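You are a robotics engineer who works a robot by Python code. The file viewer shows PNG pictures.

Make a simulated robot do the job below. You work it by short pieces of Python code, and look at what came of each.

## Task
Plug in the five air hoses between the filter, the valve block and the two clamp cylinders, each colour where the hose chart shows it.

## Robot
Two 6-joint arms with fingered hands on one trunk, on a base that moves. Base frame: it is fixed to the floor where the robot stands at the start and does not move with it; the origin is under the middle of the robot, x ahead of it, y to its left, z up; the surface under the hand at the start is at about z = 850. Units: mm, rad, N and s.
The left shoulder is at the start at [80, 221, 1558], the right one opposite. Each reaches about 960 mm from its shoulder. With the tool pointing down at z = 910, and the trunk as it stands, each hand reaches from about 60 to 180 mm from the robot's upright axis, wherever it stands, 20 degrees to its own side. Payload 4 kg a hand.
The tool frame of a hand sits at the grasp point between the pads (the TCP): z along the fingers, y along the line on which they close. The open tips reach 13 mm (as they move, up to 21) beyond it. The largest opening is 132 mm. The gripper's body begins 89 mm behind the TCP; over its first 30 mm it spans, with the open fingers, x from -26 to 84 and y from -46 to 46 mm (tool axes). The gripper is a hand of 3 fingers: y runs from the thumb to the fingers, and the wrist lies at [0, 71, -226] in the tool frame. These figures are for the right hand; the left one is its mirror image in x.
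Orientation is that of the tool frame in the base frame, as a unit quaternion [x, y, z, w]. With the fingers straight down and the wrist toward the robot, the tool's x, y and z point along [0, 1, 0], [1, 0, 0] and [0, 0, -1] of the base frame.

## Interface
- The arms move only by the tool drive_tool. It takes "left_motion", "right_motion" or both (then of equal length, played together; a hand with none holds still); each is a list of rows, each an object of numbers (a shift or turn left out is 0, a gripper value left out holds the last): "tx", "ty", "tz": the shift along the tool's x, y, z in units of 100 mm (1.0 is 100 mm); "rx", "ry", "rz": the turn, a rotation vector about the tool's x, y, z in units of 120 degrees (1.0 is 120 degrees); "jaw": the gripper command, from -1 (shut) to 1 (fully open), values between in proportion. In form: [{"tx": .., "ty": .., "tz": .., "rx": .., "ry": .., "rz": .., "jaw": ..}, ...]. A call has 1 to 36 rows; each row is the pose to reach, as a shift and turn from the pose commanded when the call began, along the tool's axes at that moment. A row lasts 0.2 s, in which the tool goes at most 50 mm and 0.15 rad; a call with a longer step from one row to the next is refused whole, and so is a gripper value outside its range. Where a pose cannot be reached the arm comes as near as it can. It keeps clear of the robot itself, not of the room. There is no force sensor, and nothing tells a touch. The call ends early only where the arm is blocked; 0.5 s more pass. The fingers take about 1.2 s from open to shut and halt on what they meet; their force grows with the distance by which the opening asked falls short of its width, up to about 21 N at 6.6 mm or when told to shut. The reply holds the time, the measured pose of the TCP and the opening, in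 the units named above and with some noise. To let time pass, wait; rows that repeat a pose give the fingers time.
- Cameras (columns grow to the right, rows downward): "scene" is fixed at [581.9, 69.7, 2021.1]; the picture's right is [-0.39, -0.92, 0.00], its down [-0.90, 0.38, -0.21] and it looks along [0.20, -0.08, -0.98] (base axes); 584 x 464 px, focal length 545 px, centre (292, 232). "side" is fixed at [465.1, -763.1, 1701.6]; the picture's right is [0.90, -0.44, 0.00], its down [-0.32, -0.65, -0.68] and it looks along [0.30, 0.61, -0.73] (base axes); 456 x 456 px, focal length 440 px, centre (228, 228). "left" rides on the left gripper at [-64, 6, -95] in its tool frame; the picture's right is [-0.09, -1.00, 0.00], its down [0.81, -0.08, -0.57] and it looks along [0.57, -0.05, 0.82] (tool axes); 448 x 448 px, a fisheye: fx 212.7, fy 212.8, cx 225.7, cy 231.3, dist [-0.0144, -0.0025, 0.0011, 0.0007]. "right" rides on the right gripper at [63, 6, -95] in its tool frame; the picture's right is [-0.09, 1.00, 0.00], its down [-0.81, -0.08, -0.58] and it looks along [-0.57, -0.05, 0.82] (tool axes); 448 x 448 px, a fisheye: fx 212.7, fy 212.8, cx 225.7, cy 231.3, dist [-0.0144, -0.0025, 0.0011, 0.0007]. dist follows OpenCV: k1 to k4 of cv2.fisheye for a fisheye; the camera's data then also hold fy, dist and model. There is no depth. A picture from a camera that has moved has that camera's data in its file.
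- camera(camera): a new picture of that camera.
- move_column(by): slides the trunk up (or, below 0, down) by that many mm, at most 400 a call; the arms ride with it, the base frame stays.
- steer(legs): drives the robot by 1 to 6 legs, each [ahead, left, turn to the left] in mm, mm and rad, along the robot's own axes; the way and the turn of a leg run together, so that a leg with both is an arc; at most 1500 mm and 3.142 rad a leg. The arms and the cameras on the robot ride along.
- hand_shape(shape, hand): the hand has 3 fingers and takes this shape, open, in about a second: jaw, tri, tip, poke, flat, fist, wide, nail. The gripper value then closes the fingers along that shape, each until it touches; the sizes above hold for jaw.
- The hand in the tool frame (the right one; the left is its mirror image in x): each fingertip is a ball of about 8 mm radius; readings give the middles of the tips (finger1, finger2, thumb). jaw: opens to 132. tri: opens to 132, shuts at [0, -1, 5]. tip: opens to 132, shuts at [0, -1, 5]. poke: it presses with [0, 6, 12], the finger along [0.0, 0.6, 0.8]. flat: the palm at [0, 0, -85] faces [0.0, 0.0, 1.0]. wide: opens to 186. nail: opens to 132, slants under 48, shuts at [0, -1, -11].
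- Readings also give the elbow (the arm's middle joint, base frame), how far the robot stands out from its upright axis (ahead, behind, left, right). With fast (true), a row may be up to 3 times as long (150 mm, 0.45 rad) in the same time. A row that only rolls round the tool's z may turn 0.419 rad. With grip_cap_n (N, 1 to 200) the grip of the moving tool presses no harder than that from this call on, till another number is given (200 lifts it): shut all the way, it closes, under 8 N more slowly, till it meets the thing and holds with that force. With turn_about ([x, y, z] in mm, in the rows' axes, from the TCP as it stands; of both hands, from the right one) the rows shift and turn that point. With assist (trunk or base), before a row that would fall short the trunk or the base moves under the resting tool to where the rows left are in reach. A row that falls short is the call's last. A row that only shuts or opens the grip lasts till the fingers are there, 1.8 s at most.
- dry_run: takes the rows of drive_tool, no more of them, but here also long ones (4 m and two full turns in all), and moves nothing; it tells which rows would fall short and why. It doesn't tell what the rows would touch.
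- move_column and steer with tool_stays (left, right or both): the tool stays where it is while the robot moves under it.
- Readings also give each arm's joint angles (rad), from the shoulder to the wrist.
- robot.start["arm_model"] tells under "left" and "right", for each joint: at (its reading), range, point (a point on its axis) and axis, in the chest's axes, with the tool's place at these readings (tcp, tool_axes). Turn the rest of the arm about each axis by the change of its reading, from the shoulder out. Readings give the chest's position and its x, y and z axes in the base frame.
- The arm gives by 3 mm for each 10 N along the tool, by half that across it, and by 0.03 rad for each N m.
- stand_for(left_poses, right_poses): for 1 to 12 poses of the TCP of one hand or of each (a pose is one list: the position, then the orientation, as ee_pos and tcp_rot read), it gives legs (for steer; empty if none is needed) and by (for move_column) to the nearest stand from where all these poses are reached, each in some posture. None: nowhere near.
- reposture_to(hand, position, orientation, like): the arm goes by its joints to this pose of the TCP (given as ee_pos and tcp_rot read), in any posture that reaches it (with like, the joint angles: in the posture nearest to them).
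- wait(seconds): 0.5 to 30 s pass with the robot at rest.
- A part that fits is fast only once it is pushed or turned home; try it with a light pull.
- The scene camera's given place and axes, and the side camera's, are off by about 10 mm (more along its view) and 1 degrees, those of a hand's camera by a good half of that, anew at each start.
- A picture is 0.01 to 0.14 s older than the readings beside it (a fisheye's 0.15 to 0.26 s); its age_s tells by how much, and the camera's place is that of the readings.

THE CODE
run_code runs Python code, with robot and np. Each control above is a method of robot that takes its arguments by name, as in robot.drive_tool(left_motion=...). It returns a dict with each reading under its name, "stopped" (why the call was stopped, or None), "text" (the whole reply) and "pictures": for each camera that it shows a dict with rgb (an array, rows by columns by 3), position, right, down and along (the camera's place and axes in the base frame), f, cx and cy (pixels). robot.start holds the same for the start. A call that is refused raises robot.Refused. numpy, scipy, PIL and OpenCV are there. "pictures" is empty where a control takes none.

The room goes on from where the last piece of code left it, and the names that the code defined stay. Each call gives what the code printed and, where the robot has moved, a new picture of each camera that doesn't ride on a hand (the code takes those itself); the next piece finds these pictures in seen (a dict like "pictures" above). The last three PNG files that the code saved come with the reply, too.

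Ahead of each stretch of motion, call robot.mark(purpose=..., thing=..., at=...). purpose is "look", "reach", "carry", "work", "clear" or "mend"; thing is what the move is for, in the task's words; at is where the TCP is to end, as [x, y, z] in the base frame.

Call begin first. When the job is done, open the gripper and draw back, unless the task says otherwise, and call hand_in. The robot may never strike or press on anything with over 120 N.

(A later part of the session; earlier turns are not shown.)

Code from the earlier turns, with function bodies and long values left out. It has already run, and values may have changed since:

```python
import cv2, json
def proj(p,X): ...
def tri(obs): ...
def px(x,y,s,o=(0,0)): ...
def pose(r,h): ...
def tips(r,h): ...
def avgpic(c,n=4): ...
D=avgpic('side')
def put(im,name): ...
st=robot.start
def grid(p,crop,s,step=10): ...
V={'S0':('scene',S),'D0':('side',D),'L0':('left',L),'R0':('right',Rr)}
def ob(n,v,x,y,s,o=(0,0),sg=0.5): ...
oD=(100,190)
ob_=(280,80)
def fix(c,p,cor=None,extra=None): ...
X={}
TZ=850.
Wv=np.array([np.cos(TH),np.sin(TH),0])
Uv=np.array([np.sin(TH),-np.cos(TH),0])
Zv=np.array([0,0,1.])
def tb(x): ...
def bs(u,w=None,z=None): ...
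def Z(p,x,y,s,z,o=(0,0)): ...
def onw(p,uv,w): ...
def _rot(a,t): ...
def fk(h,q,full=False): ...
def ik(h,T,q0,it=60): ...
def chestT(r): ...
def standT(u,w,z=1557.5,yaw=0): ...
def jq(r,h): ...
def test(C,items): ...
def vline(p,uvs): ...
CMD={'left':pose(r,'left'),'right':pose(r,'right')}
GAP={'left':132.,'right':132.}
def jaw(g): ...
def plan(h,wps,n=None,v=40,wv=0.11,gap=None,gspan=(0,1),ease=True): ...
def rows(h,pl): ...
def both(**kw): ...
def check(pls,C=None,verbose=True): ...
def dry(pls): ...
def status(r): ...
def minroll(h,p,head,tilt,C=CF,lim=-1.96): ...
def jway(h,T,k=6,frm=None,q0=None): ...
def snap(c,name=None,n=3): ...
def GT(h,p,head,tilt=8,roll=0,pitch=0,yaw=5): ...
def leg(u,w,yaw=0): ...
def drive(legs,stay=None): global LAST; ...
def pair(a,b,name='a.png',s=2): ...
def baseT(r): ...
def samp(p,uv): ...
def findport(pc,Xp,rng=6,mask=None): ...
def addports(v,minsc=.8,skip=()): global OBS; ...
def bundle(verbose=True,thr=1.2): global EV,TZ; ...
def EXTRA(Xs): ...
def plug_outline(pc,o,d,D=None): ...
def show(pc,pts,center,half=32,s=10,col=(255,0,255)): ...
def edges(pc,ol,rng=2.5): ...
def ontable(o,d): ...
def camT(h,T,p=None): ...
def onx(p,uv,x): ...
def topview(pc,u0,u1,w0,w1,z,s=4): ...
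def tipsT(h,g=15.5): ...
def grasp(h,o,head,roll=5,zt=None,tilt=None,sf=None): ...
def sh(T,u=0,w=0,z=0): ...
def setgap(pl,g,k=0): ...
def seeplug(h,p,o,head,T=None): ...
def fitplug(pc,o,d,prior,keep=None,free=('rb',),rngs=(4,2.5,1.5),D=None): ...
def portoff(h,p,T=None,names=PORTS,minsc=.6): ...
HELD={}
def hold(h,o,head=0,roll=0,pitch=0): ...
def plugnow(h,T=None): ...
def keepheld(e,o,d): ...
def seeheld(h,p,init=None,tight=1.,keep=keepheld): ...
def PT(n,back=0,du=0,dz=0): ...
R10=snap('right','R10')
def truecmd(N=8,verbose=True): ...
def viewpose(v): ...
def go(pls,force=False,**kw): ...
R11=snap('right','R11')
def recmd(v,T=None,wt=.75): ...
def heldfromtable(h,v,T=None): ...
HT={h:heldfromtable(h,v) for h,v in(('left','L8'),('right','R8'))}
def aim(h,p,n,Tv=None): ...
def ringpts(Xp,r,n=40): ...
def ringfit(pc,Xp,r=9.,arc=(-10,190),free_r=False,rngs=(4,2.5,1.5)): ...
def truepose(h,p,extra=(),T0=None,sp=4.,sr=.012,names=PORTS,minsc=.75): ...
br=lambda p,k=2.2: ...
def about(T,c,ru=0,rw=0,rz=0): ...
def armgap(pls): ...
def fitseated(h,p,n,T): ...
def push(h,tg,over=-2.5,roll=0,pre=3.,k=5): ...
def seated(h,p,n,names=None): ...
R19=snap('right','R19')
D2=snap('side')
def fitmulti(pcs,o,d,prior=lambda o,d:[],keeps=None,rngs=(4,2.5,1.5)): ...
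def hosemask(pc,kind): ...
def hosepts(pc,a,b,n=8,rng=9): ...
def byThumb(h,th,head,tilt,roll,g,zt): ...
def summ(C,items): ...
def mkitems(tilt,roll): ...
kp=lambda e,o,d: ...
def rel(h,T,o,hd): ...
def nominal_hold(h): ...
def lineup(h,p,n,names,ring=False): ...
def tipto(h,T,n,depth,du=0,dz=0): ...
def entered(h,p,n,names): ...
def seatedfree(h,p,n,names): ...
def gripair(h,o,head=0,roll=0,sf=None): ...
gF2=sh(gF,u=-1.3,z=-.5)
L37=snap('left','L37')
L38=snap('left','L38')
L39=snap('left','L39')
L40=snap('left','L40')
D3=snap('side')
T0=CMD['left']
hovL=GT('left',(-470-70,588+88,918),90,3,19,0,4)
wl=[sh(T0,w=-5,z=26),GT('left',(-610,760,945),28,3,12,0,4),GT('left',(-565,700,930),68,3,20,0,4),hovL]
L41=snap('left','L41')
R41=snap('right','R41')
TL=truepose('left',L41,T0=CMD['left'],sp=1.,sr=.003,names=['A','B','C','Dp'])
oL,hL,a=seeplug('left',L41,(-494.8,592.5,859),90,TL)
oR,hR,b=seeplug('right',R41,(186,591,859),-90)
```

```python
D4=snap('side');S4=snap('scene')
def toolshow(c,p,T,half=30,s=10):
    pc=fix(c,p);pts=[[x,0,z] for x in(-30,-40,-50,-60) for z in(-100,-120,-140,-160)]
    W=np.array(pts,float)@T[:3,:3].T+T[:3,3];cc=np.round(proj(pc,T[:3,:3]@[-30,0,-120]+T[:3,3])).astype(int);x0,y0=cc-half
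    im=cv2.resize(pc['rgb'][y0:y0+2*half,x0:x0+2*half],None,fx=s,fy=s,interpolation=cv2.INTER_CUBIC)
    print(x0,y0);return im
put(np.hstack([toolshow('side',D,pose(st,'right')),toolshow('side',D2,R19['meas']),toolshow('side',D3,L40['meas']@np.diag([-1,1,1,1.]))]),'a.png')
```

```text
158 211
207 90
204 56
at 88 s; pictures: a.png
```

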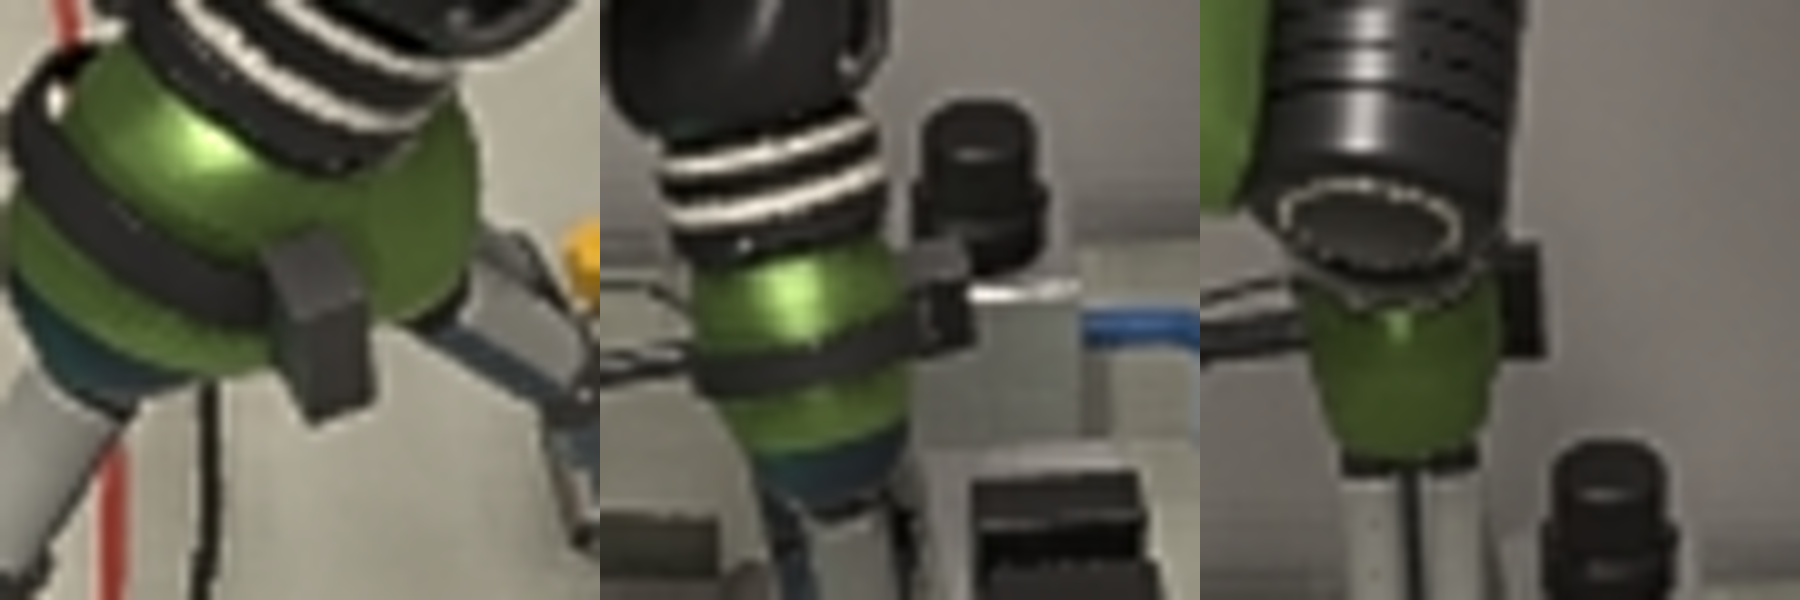

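```python
def incam(c,p,T):
    pc=fix(c,p);Ti=np.linalg.inv(T);q=dict(pc);q['position']=Ti[:3,:3]@pc['position']+Ti[:3,3]
    for k in('right','down','along'): q[k]=Ti[:3,:3]@pc[k]
    return q
c1=incam('side',D,pose(st,'right'));c2=incam('side',D2,R19['meas'])
for n,a,b in[('top outer thumb',(310,318),(968-600,280)),('top outer finger',(362,303),(962-600,240)),('low outer thumb',(316,423),(977-600,345))]:
    print(n,*tri([(c1,px(*a,10,(158,211))),(c2,px(*b,10,(207,90)))]))
cS=fix('scene',S4);cD=fix('side',D4)
for n,a,b in[('arm top front right',(803,462),(860,238)),('arm top back right',(783,157),(1123,237)),('arm low front right',(795,483),(864,285)),('body top front right',(800,572),(950,380))]:
    x,e=tri([(cS,px(*a,6,ob_)),(cD,px(*b,5,oD))]);print(n,tb(x),e)
put(np.hstack([grid(R10,(205,280,300,400),8),grid(R11,(170,270,265,390),8)]),'a.png')
```

```text
top outer thumb [ -45.1   -5.7 -133. ] [array([-0.5,  1. ]), array([-0.5, -0.6])]
top outer finger [ -46.8    4.3 -135.5] [array([-0.1,  0.3]), array([-0.1, -0.2])]
low outer thumb [ -45.9   -6.3 -106.2] [array([-0.3,  0.6]), array([-0.3, -0.3])]
arm top front right [ -25.7  855.2 1050.3] [array([0., 0.]), array([ 0., -0.])]
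arm top back right [ -22.5  961.7 1043.8] [array([0., 0.]), array([ 0., -0.])]
arm low front right [ -22.5  857.9 1024.6] [array([-0. , -0.2]), array([-0.2,  0.1])]
body top front right [ -8.7 872.8 965.6] [array([ -1. , -12.3]), array([-11.5,   3.6])]
at 88 s; pictures: a.png
```

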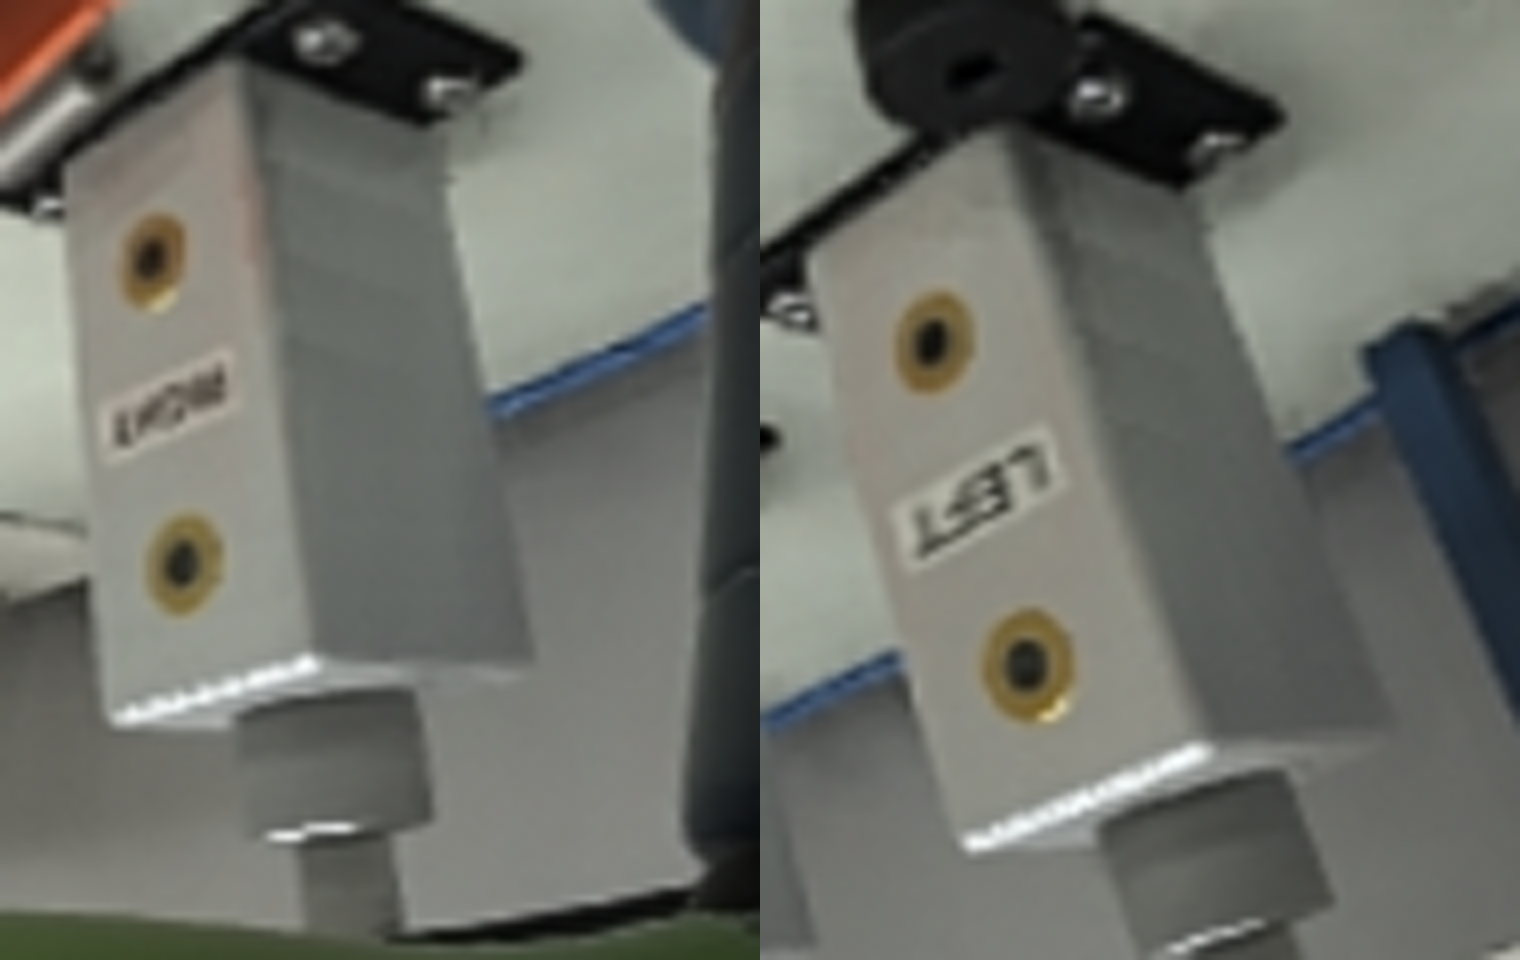

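```python
print(tb(X['rib1']),tb(X['rib2']))
TILT,YAW,SF=3,6,11.
ZG=TZ+7.8
dL=tb(TL[:3,3]-CMD['left'][:3,3]);oLc=oL-dL*[1,1,0]
g0=grasp('left',oLc,hL+1,4,ZG);gl=grasp('left',oLc+[1.2,-18,0],hL+3,3,ZG);gr=grasp('right',oR,hR,3,ZG)
robot.mark(purpose='reach',thing='yellow hose',at=gl[:3,3].round().tolist())
g0=grasp('left',oLc,hL+1,6,ZG)
wl=jway('left',sh(g0,w=-2,z=16),3)+[sh(g0,w=-2.5,z=10.3),sh(g0,w=-14,z=10),sh(gl,w=.5,z=6)]
wr=jway('right',sh(gr,z=14),3)+[sh(gr,z=6)]
pl=plan('left',wl[:3],v=15,wv=.08,ease=False);pl+=[(T,26) for T in(wl[3],sh(g0,w=-8,z=10.2),wl[4],wl[5])]
pls={'left':setgap(pl,26),'right':plan('right',wr,n=len(pl))}
r=go(pls)
L42=snap('left','L42');R42=snap('right','R42')
oL2,hL2,a=seeplug('left',L42,oLc+[0,-12,0],93);oR2,hR2,b=seeplug('right',R42,oR,hR)
rel('left',CMD['left'],oL2,hL2);rel('right',CMD['right'],oR2,hR2)
put(np.hstack([a,b]),'b.png');put(topview(camT('left',CMD['left'],L42),-540,-410,540,650,TZ+3,6),'c.png')
```

```text
[-156.1  777.2  883.3] [ 34.6 803.2 883.9]
left 7 rows maxerr 0.0 elbow min 1.56 wrist min -1.98 maxstep 0.09 end [-0.29, -0.23, 1.56, 0.12, -1.98, 0.28]
right 7 rows maxerr 0.0 elbow min 1.32 wrist min -1.81 maxstep 0.06 end [0.71, 0.02, 1.32, -0.5, -1.76, -0.78]
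left at [-475.5  578.4  871.2] off [-0.8  0.5  1.5] deg [ 0.3 -0.   0.2] gap 26.6 tips [[-11.8, 20.5, 5.4], [11.6, 22.2, 4.8], [0.2, -22.1, 3.9]] q [-0.297, -0.236, 0.0, 1.583, 0.12, -1.986, 0.29]
right at [163.2 591.6 870.9] off [0.5 0.2 1.2] deg [ 0.1  0.2 -0.1] gap 26.1 tips [[12.1, 21.1, 4.8], [-12.6, 21.7, 4.8], [-0.5, -22.2, 3.7]] q [0.717, 0.014, 0.0, 1.332, -0.501, -1.766, -0.794]
t 90.0 stopped None chest [-319.8  294.5 1586.7]
left plug [-495.3  584.   858.9] head 92.5 (10, 0.35, 7.83)
right plug [185.3 588.  858.9] head -84.9 (25, 0.18, 8.09)
  tips s [33.7 10.6 17.9] left [-12.7 -16.4  28.7] up [5.7 7.7 5.9]
  tips s [34.3  9.7 21.4] left [ 26.7  27.5 -16.5] up [6.3 7.7 6.1]
at 90 s; pictures: scene, side, b.png, c.png
```

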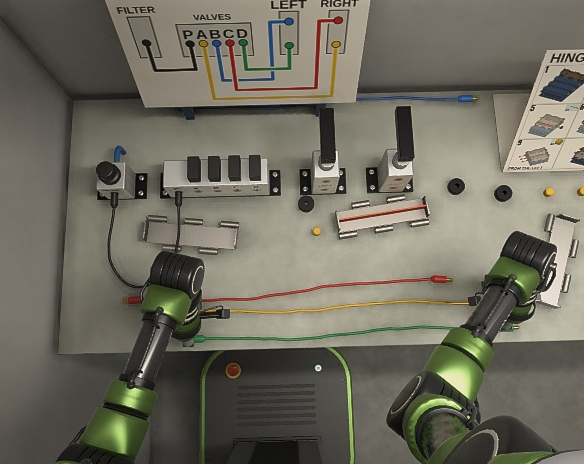

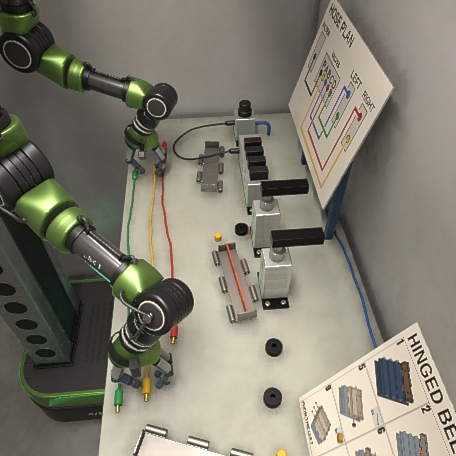

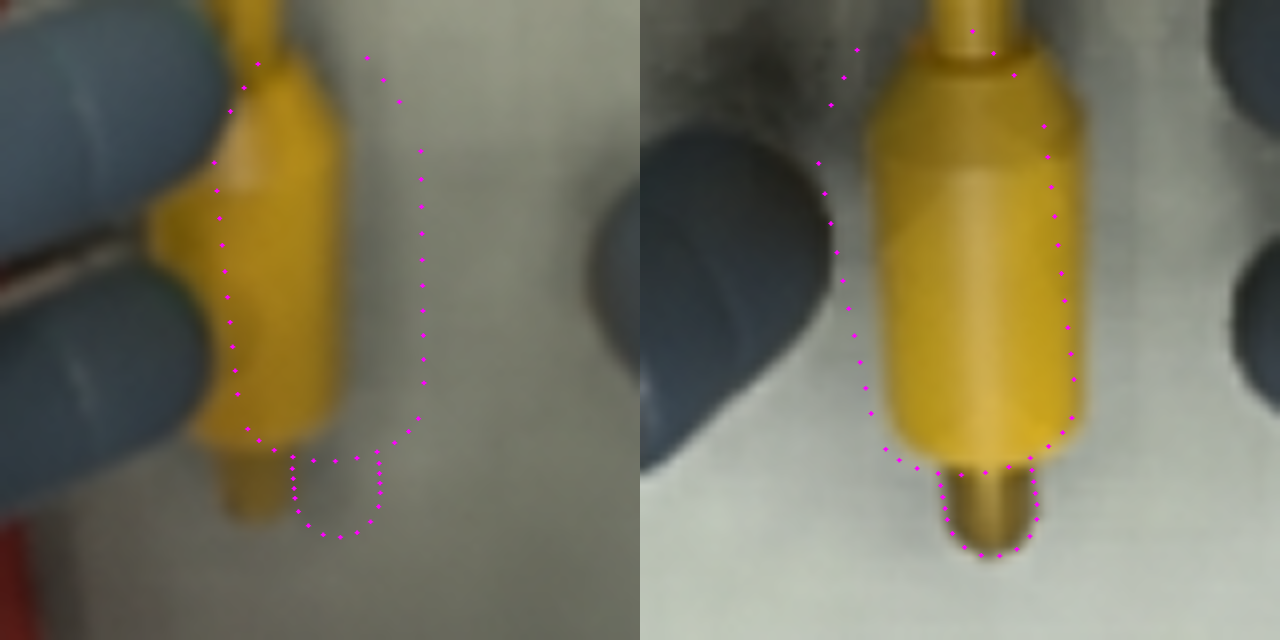

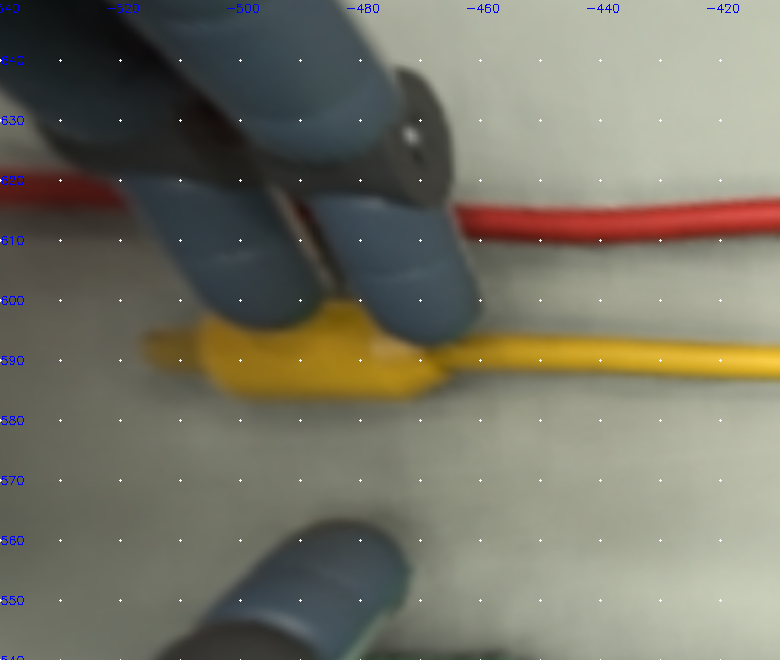

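```python
def seeplug(h,p,o,head,T=None,search=True):
    pc=camT(h,CMD[h] if T is None else T,p);best=None
    cands=[(0,0)]+([(dl,dh) for dl in(-6,-3,3,6) for dh in(0,)]+[(0,-5),(0,5)] if search else [])
    for dl,dh in cands:
        a=np.radians(head+dh);d=np.cos(a)*Wv-np.sin(a)*Uv;s=np.cross(Zv,d)
        oo,dd,Dn,q=fitplug(pc,bs(o)+s*dl,d,ontable,rngs=(3.5,2,1.5))
        sc=q[0]/(.3+q[1])
        if best is None or sc>best[0]: best=(sc,oo,dd,Dn,q)
        if q[0]>=44 and q[1]<.22: break
    _,o,d,Dn,q=best
    hd=np.degrees(np.arctan2(-d@Uv,d@Wv));print(h,'plug',tb(o),'head %.1f'%hd,q)
    return tb(o),hd,show(pc,[x[0] for x in plug_outline(pc,o,d,Dn)],o-d*8,40,8)
oR2,hR2,b=seeplug('right',R42,oR,hR);oL2,hL2,a=seeplug('left',L42,(-496,590,859),90)
gr=grasp('right',oR2,hR2,3,ZG);gl=grasp('left',[oL2[0]+.5,578.5,0],92,3,ZG)
pl=[(sh(gl,w=w,z=z),26) for w,z in[(5.5,7),(6,3),(2,2),(0,0)]]
r=go({'left':pl,'right':plan('right',[gr],n=4)})
L43=snap('left','L43');R43=snap('right','R43')
TL=truepose('left',L43,T0=CMD['left'],sp=1.5,sr=.003,names=['A','B','C'])
oL2,hL2,a=seeplug('left',L43,(-496,583,859),92,TL);oR2,hR2,b=seeplug('right',R43,oR2,hR2,sh(CMD['right'],z=1.5))
rel('left',TL,oL2,hL2);rel('right',sh(CMD['right'],z=1.5),oR2,hR2)
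put(np.hstack([a,b]),'b.png')
```

```text
right plug [185.2 589.  858.9] head -90.3 (46, 0.09, 7.72)
left plug [-494.8  590.9  858.9] head 89.6 (38, 0.25, 7.61)
left 4 rows maxerr 0.0 elbow min 1.53 wrist min -1.99 maxstep 0.02 end [-0.3, -0.21, 1.53, 0.11, -1.97, 0.27]
right 4 rows maxerr 0.0 elbow min 1.29 wrist min -1.76 maxstep 0.01 end [0.71, 0.03, 1.29, -0.5, -1.75, -0.78]
left at [-472.3  581.1  864.7] off [0.5 2.2 1. ] deg [0.1 0.1 0.1] gap 24.9 tips [[-11.8, 20.5, 5.4], [11.3, 21.1, 5.8], [-0.2, -20.3, 3.0]] q [-0.309, -0.222, 0.0, 1.55, 0.113, -1.97, 0.278]
right at [163.6 590.1 865. ] off [-0.   1.3  1.3] deg [0.1 0.1 0. ] gap 26.1 tips [[12.1, 21.1, 4.8], [-12.6, 21.7, 4.8], [-1.0, -20.3, 3.8]] q [0.721, 0.019, 0.0, 1.311, -0.503, -1.749, -0.787]
t 91.2 stopped None chest [-319.8  293.9 1587.2]
left true-cmd [0. 0. 0.] [0.0, 0.0, 0.0] sd [1.5 1.5 1.5] [] cost 0.0
left plug [-494.7  584.9  858.9] head 91.5 (44, 0.13, 7.63)
right plug [185.1 587.7 858.9] head -90.3 (46, 0.12, 7.7)
  tips s [35.1 12.2 19.9] left [-13.1 -15.8  26.5] up [-0.3  0.6  0.8]
  tips s [35.5 11.  18.2] left [ 20.9  24.1 -18.9] up [1.8 3.2 1.6]
at 91 s; pictures: scene, side, b.png
```

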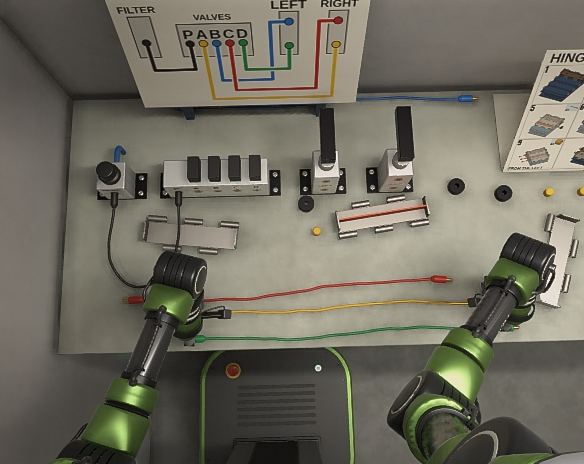

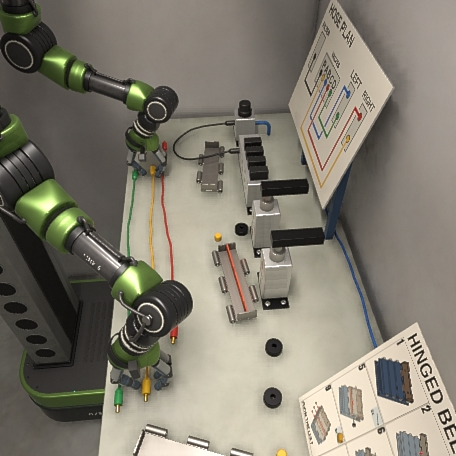

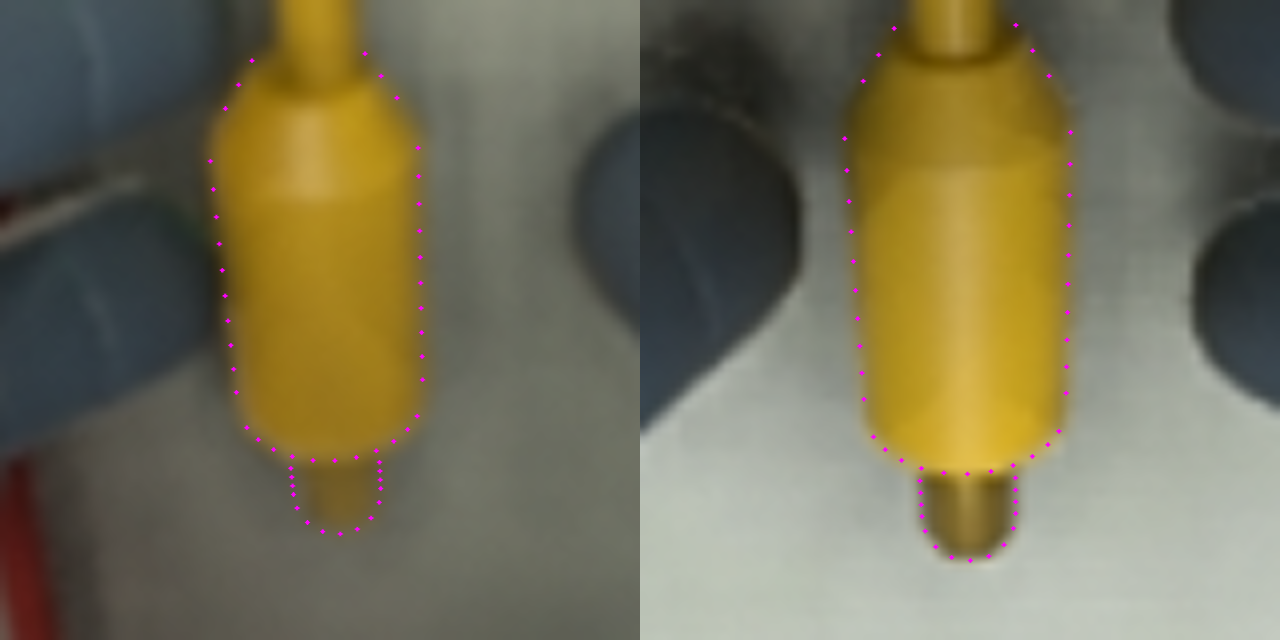

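```python
import inspect
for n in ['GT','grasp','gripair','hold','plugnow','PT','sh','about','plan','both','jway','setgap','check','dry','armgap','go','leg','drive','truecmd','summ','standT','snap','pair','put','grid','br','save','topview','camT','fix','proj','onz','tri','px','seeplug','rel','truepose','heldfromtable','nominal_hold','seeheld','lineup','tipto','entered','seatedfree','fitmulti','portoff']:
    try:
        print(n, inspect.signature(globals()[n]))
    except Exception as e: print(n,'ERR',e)
print(GAP)
for h in ['left','right']:
    print(h, tb(CMD[h][:3,3]).round(1))
print(list(V.keys())[-12:])
import time; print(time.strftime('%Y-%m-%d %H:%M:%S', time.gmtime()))
a=snap('scene','s_now'); b=snap('side','d_now')
l=snap('left','l_now'); r=snap('right','r_now')
pair(l,r,'hands.png')
pair(a,b,'fixed.png')
```

```text
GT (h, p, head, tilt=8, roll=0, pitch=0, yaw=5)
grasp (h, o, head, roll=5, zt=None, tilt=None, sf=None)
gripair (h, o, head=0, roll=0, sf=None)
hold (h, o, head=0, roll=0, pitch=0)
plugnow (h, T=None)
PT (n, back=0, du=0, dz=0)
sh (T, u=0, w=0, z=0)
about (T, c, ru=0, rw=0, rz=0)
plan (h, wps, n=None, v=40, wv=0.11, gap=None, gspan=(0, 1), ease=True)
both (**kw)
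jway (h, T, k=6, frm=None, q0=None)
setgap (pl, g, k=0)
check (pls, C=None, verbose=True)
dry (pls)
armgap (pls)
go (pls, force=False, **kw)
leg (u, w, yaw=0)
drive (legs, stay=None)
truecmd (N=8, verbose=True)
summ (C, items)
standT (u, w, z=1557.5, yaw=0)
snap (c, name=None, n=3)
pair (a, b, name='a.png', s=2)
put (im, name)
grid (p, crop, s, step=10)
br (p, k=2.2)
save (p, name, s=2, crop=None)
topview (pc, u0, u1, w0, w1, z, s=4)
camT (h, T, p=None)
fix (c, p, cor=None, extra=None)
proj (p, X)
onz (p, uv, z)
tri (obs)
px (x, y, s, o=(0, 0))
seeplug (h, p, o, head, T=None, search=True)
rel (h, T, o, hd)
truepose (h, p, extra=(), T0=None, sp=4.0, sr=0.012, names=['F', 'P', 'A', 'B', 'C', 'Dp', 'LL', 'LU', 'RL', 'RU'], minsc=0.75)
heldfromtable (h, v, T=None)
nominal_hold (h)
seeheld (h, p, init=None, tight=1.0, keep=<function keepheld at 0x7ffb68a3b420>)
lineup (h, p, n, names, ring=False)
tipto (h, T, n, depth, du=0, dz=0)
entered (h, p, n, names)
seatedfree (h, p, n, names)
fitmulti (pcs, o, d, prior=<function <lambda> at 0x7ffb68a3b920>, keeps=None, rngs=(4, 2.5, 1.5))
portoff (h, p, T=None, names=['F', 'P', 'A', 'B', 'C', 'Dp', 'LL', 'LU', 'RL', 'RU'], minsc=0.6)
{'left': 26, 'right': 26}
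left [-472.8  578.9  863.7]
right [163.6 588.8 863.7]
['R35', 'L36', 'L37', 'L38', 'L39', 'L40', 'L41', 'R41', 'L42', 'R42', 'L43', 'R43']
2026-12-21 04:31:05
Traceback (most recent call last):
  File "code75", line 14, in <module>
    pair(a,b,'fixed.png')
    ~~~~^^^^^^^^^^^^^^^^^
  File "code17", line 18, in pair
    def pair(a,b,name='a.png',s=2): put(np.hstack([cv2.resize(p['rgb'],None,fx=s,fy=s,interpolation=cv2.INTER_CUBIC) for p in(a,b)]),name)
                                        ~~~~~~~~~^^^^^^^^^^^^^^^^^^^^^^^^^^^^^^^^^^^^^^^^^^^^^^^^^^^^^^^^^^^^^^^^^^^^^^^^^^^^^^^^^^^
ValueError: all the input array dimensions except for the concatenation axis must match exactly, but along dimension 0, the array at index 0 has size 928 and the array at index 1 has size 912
at 91 s; pictures: hands.png
```

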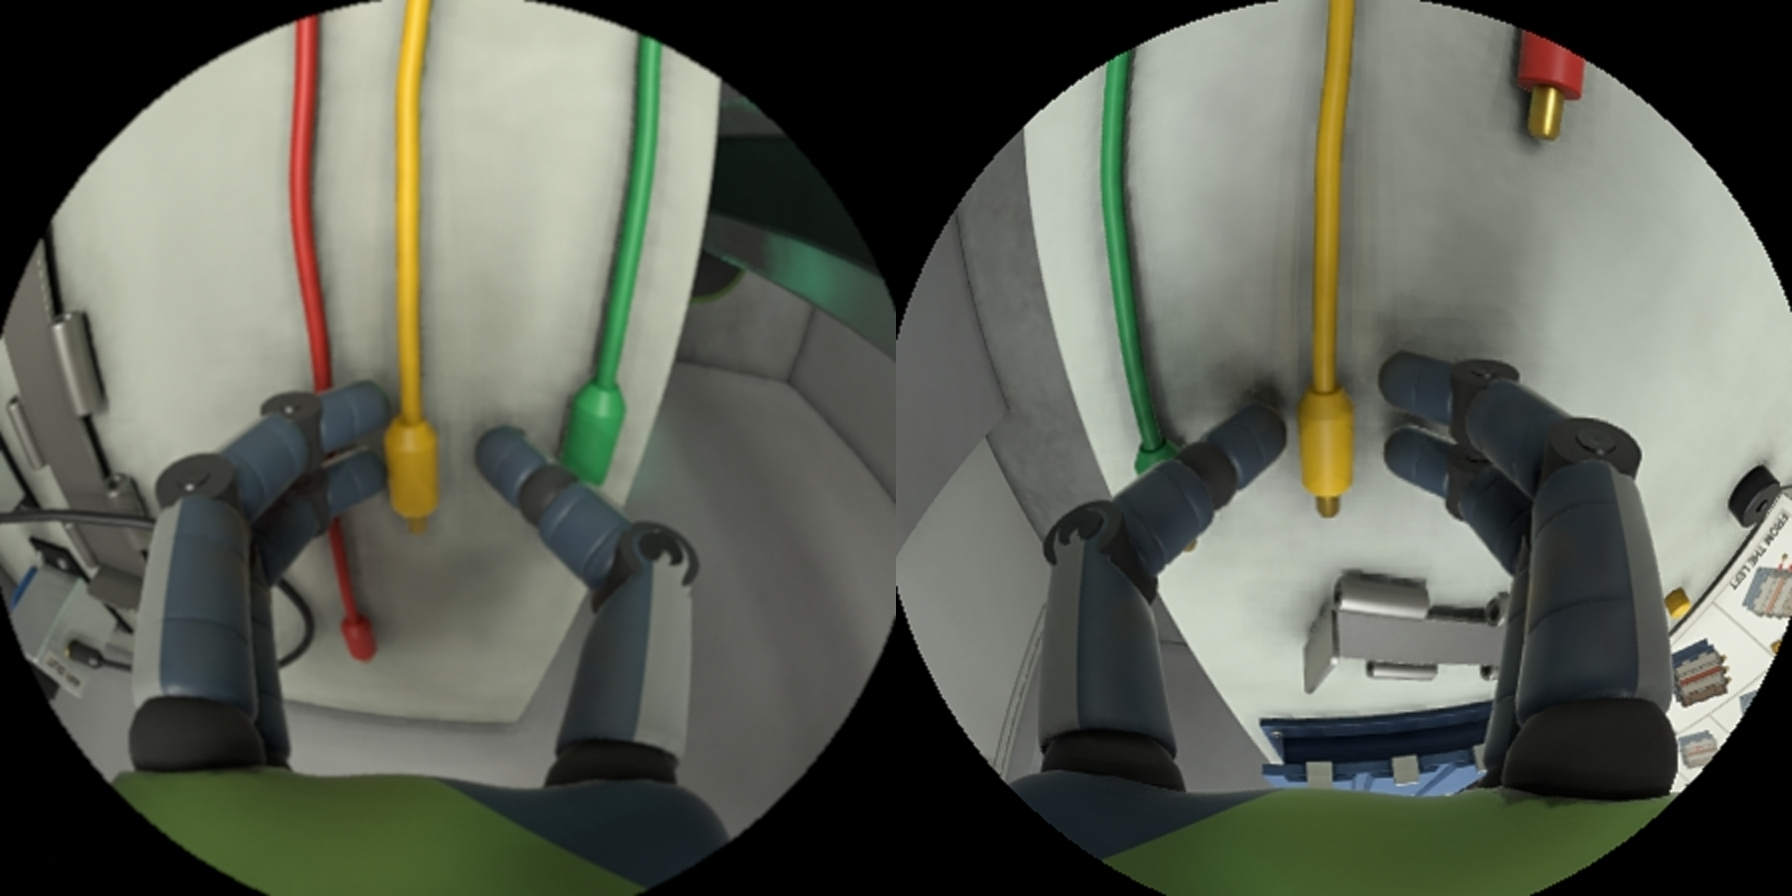

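```python
robot.mark(purpose='reach',thing='yellow hose plugs',at=CMD['right'][:3,3].round().tolist())
r=go({'left':[(CMD['left'],0)]*2,'right':[(CMD['right'],0)]*2})
l=snap('left','L44'); rr=snap('right','R44')
ims=[]
for h,v,p in(('left','L44',l),('right','R44',rr)):
    HT[h]=heldfromtable(h,v,sh(CMD[h],z=1.2))
    HELD[h],im=seeheld(h,p,HT[h]);ims.append(im)
    print(nominal_hold(h))
pair(l,rr,'hands.png')
put(np.hstack(ims),'held.png')
```

```text
left 2 rows maxerr 0.0 elbow min 1.53 wrist min -1.97 maxstep 0.00 end [-0.3, -0.21, 1.53, 0.11, -1.97, 0.27]
right 2 rows maxerr 0.0 elbow min 1.29 wrist min -1.74 maxstep 0.00 end [0.71, 0.03, 1.29, -0.5, -1.74, -0.77]
left at [-472.3  578.7  866.7] off [ 0.5 -0.3  3. ] deg [-0.2  0.   0.1] gap 8.1 tips [[-12.3, 8.2, 4.6], [12.8, 9.8, 4.4], [0.4, -14.4, 3.5]] q [-0.309, -0.223, 0.0, 1.55, 0.115, -1.974, 0.278]
right at [163.  589.7 864.7] off [-0.6  0.9  1. ] deg [ 0. -0.  0.] gap 9.7 tips [[12.4, 12.7, 4.8], [-11.8, 11.8, 6.1], [-0.5, -11.9, 3.0]] q [0.721, 0.017, 0.0, 1.312, -0.503, -1.749, -0.785]
t 92.9 stopped None chest [-319.3  294.  1586.9]
left from table [22.6 -5.2  7.1] [0.988, -0.136, 0.075] (28, 0.1, 7.88) hand [-472.8  578.9  864.9] cmd [-472.8  578.9  863.7]
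left held [22.8 -5.1  7.2] [0.987, -0.14, 0.084] vs [22.6 -5.2  7.1] [0.988, -0.136, 0.075] (28, 0.09, 7.86)
(array([21.1, -2.2,  7.4]), array([ 1. , -0.1,  0.1]))
right from table [-21.4  -2.3   7.1] [-0.988, -0.144, 0.05] (28, 0.15, 7.73) hand [163.6 588.8 864.9] cmd [163.6 588.8 863.7]
right held [-21.4  -2.3   7.1] [-0.988, -0.145, 0.049] vs [-21.4  -2.3   7.1] [-0.988, -0.144, 0.05] (28, 0.14, 7.73)
(array([-21.1,  -2.2,   7.4]), array([-1. , -0.1,  0.1]))
at 93 s; pictures: scene, side, hands.png, held.png
```

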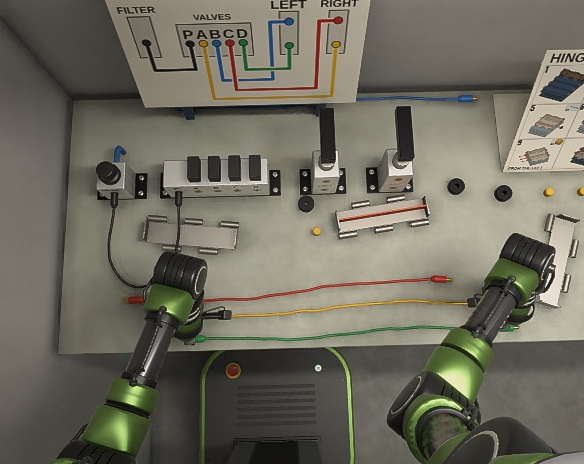

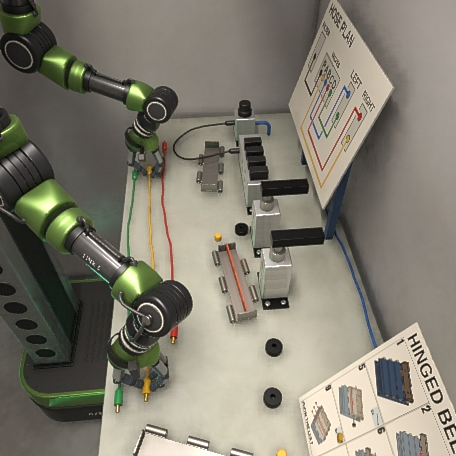

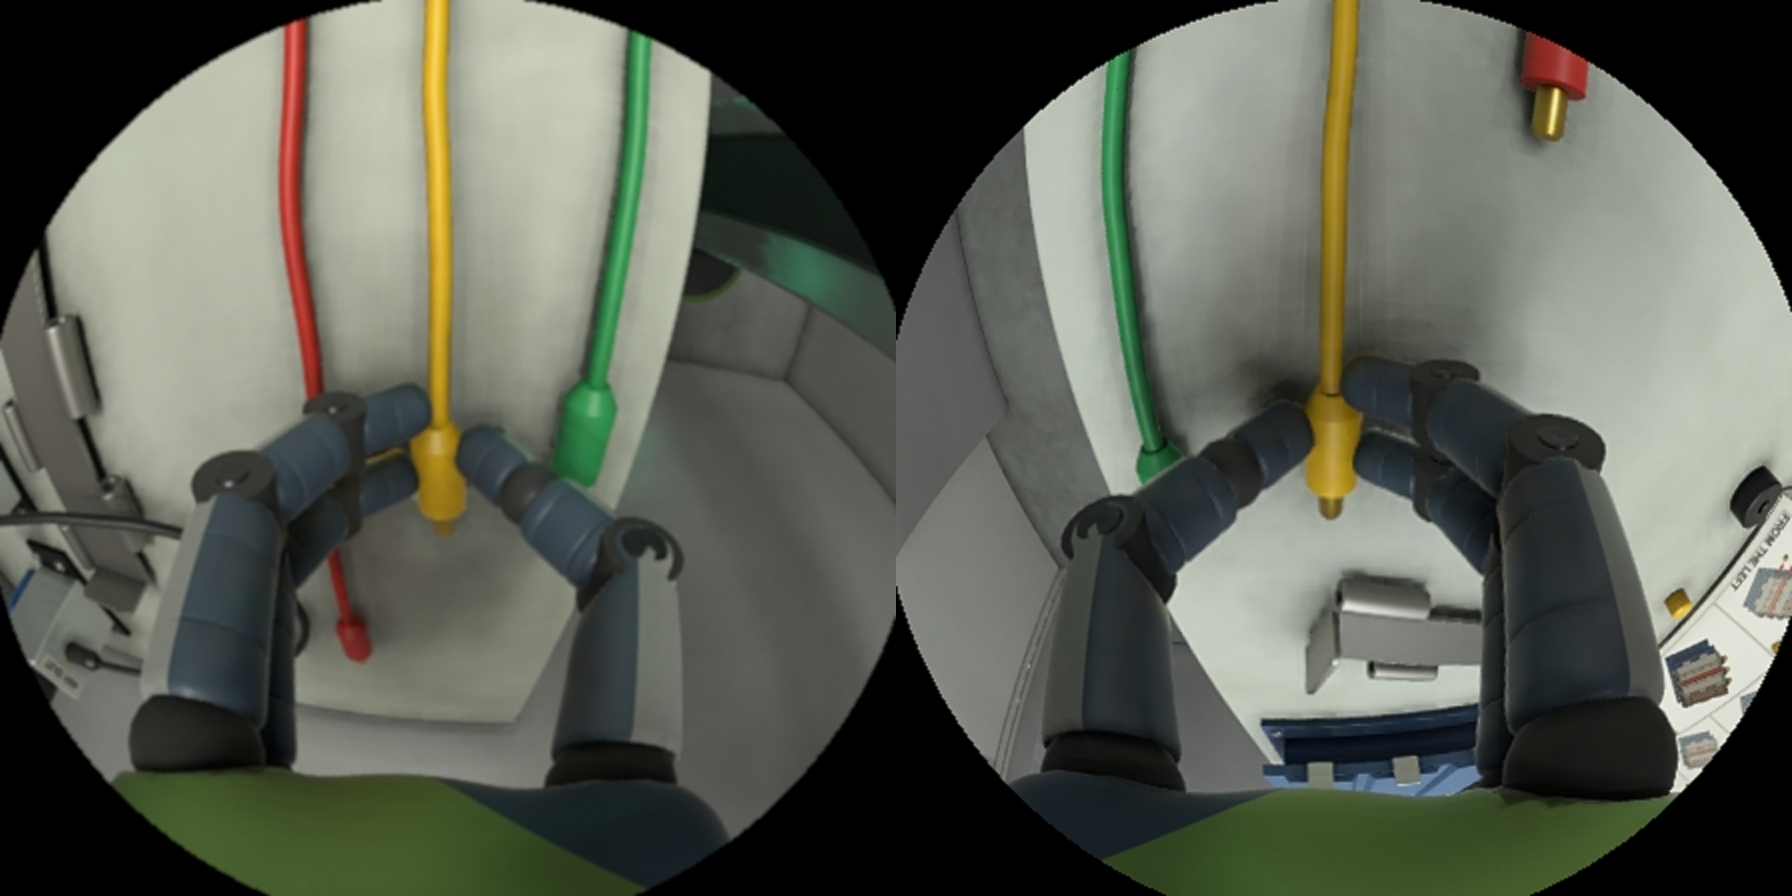

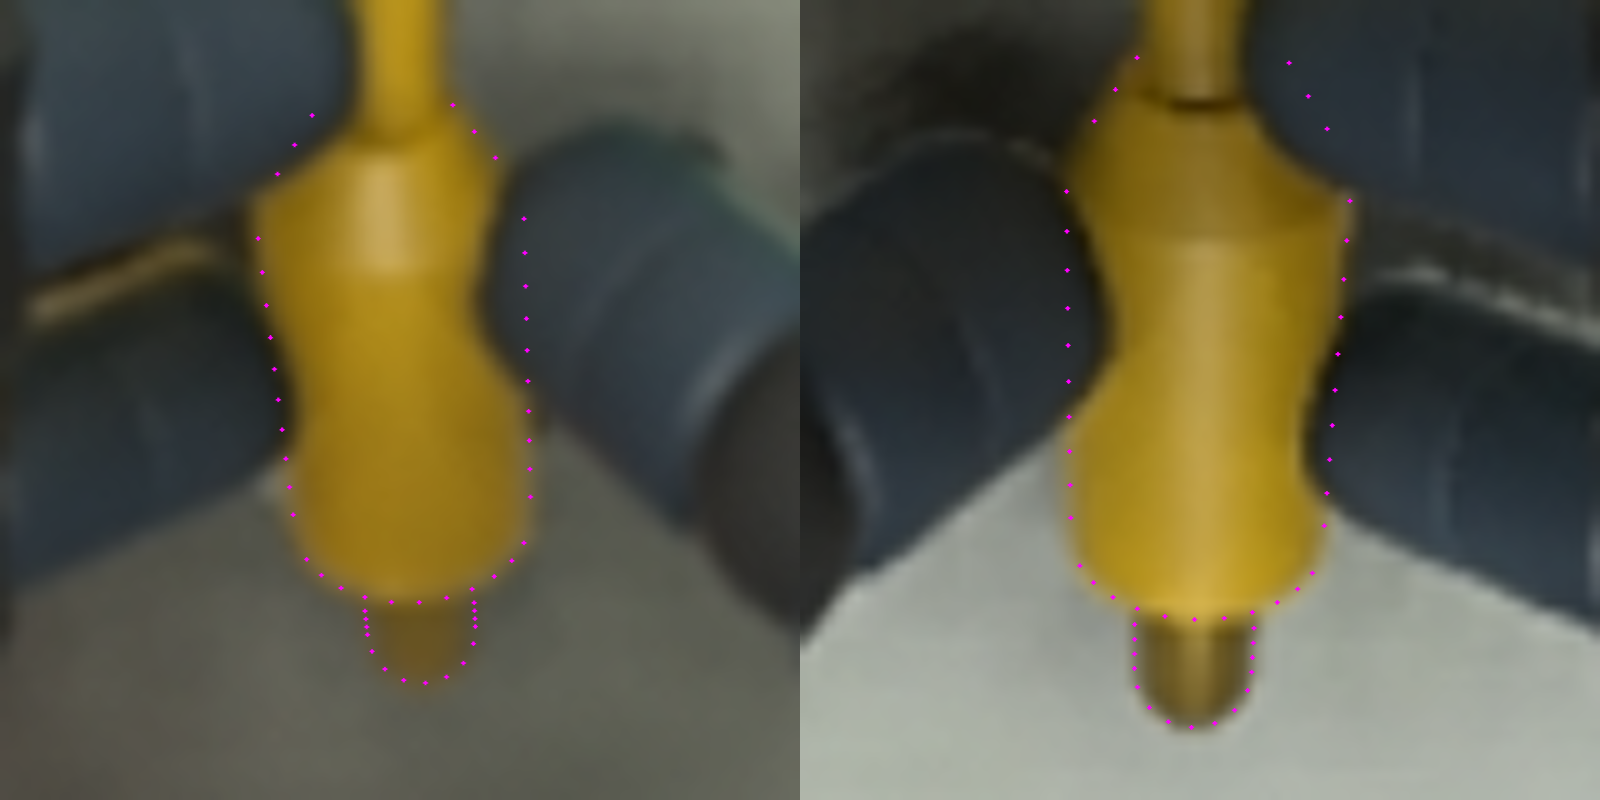

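```python
print(list(V.keys()))
def montage(keys,crop=(160,165,280,285),s=2.5,cols=6):
    ims=[]
    for k in keys:
        im=cv2.resize(V[k][1]['rgb'][crop[1]:crop[3],crop[0]:crop[2]],None,fx=s,fy=s,interpolation=cv2.INTER_CUBIC).copy()
        im=np.clip(im*1.3,0,255).astype(np.uint8)
        cv2.putText(im,k,(4,18),0,.6,(255,255,0),2);ims.append(im)
    while len(ims)%cols: ims.append(np.zeros_like(ims[0]))
    return np.vstack([np.hstack(ims[i:i+cols]) for i in range(0,len(ims),cols)])
Lk=[k for k in V if k[0]=='L' and V[k][0]=='left'];Rk=[k for k in V if k[0]=='R' and V[k][0]=='right']
put(montage(Lk[-30:]),'ml.png');put(montage(Rk[-30:]),'mr.png')
print(r['text'])
```

```text
['S0', 'D0', 'L0', 'R0', 'R1', 'L1', 'L2', 'R2', 'S1', 'D1', 'L3', 'R3', 'L4', 'R4', 'Tleft', 'Tright', 'L5', 'R5', 'L6', 'R6', 'L7', 'R7', 'L8', 'R8', 'L9', 'R9', 'L10', 'R10', 'L11', 'R11', 'L12', 'R12', 'L13', 'L14', 'L15', 'L16', 'L17', 'R17', 'R18', 'R19', 'L19', 'R20', 'R21', 'R23', 'R24', 'R25', 'R26', 'R27', 'R28', 'R29', 'R30', 'R31', 'R32', 'R33', 'R34', 'L35', 'R35', 'L36', 'L37', 'L38', 'L39', 'L40', 'L41', 'R41', 'L42', 'R42', 'L43', 'R43', 's_now', 'd_now', 'l_now', 'r_now', 'L44', 'R44']
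time: 92.9
left_ee_pos: [711.9, 226.1, 866.7]
left_tcp_rot: [0.845, 0.534, 0.036, 0.003]
left_finger_gap: 8.1
left_shape: jaw
left_fingertips: [[-12.3, 8.2, 4.6], [12.8, 9.8, 4.4], [0.4, -14.4, 3.5]]
left_joint angles: [-0.309, -0.223, 0.0, 1.55, 0.115, -1.974, 0.278]
left_elbow: [513.4, 392.4, 1211.4]
right_ee_pos: [488.3, -368.6, 864.7]
right_tcp_rot: [0.798, 0.602, -0.009, 0.036]
right_finger_gap: 9.7
right_shape: tip
right_fingertips: [[12.4, 12.7, 4.8], [-11.8, 11.8, 6.1], [-0.5, -11.9, 3.0]]
right_joint angles: [0.721, 0.017, 0.0, 1.312, -0.503, -1.749, -0.785]
right_elbow: [404.6, -83.4, 1213.2]
left joints allow a turn about the tool's z of: [3.316, -2.618]
right joints allow a turn about the tool's z of: [4.014, -2.094]
trunk travel left (down, up): [-839.0, 1.0]
robot x, y, heading: [388.9, 190.7, -0.381]
stands out: [423.0, 290.0, 310.0, 527.0]
chest position: [390.9, 188.7, 1586.9]
chest axes: [[0.9281, -0.3723, -0.0005], [0.3723, 0.9281, 0.0005], [0.0003, -0.0006, 1.0]]
at 93 s; pictures: ml.png, mr.png
```

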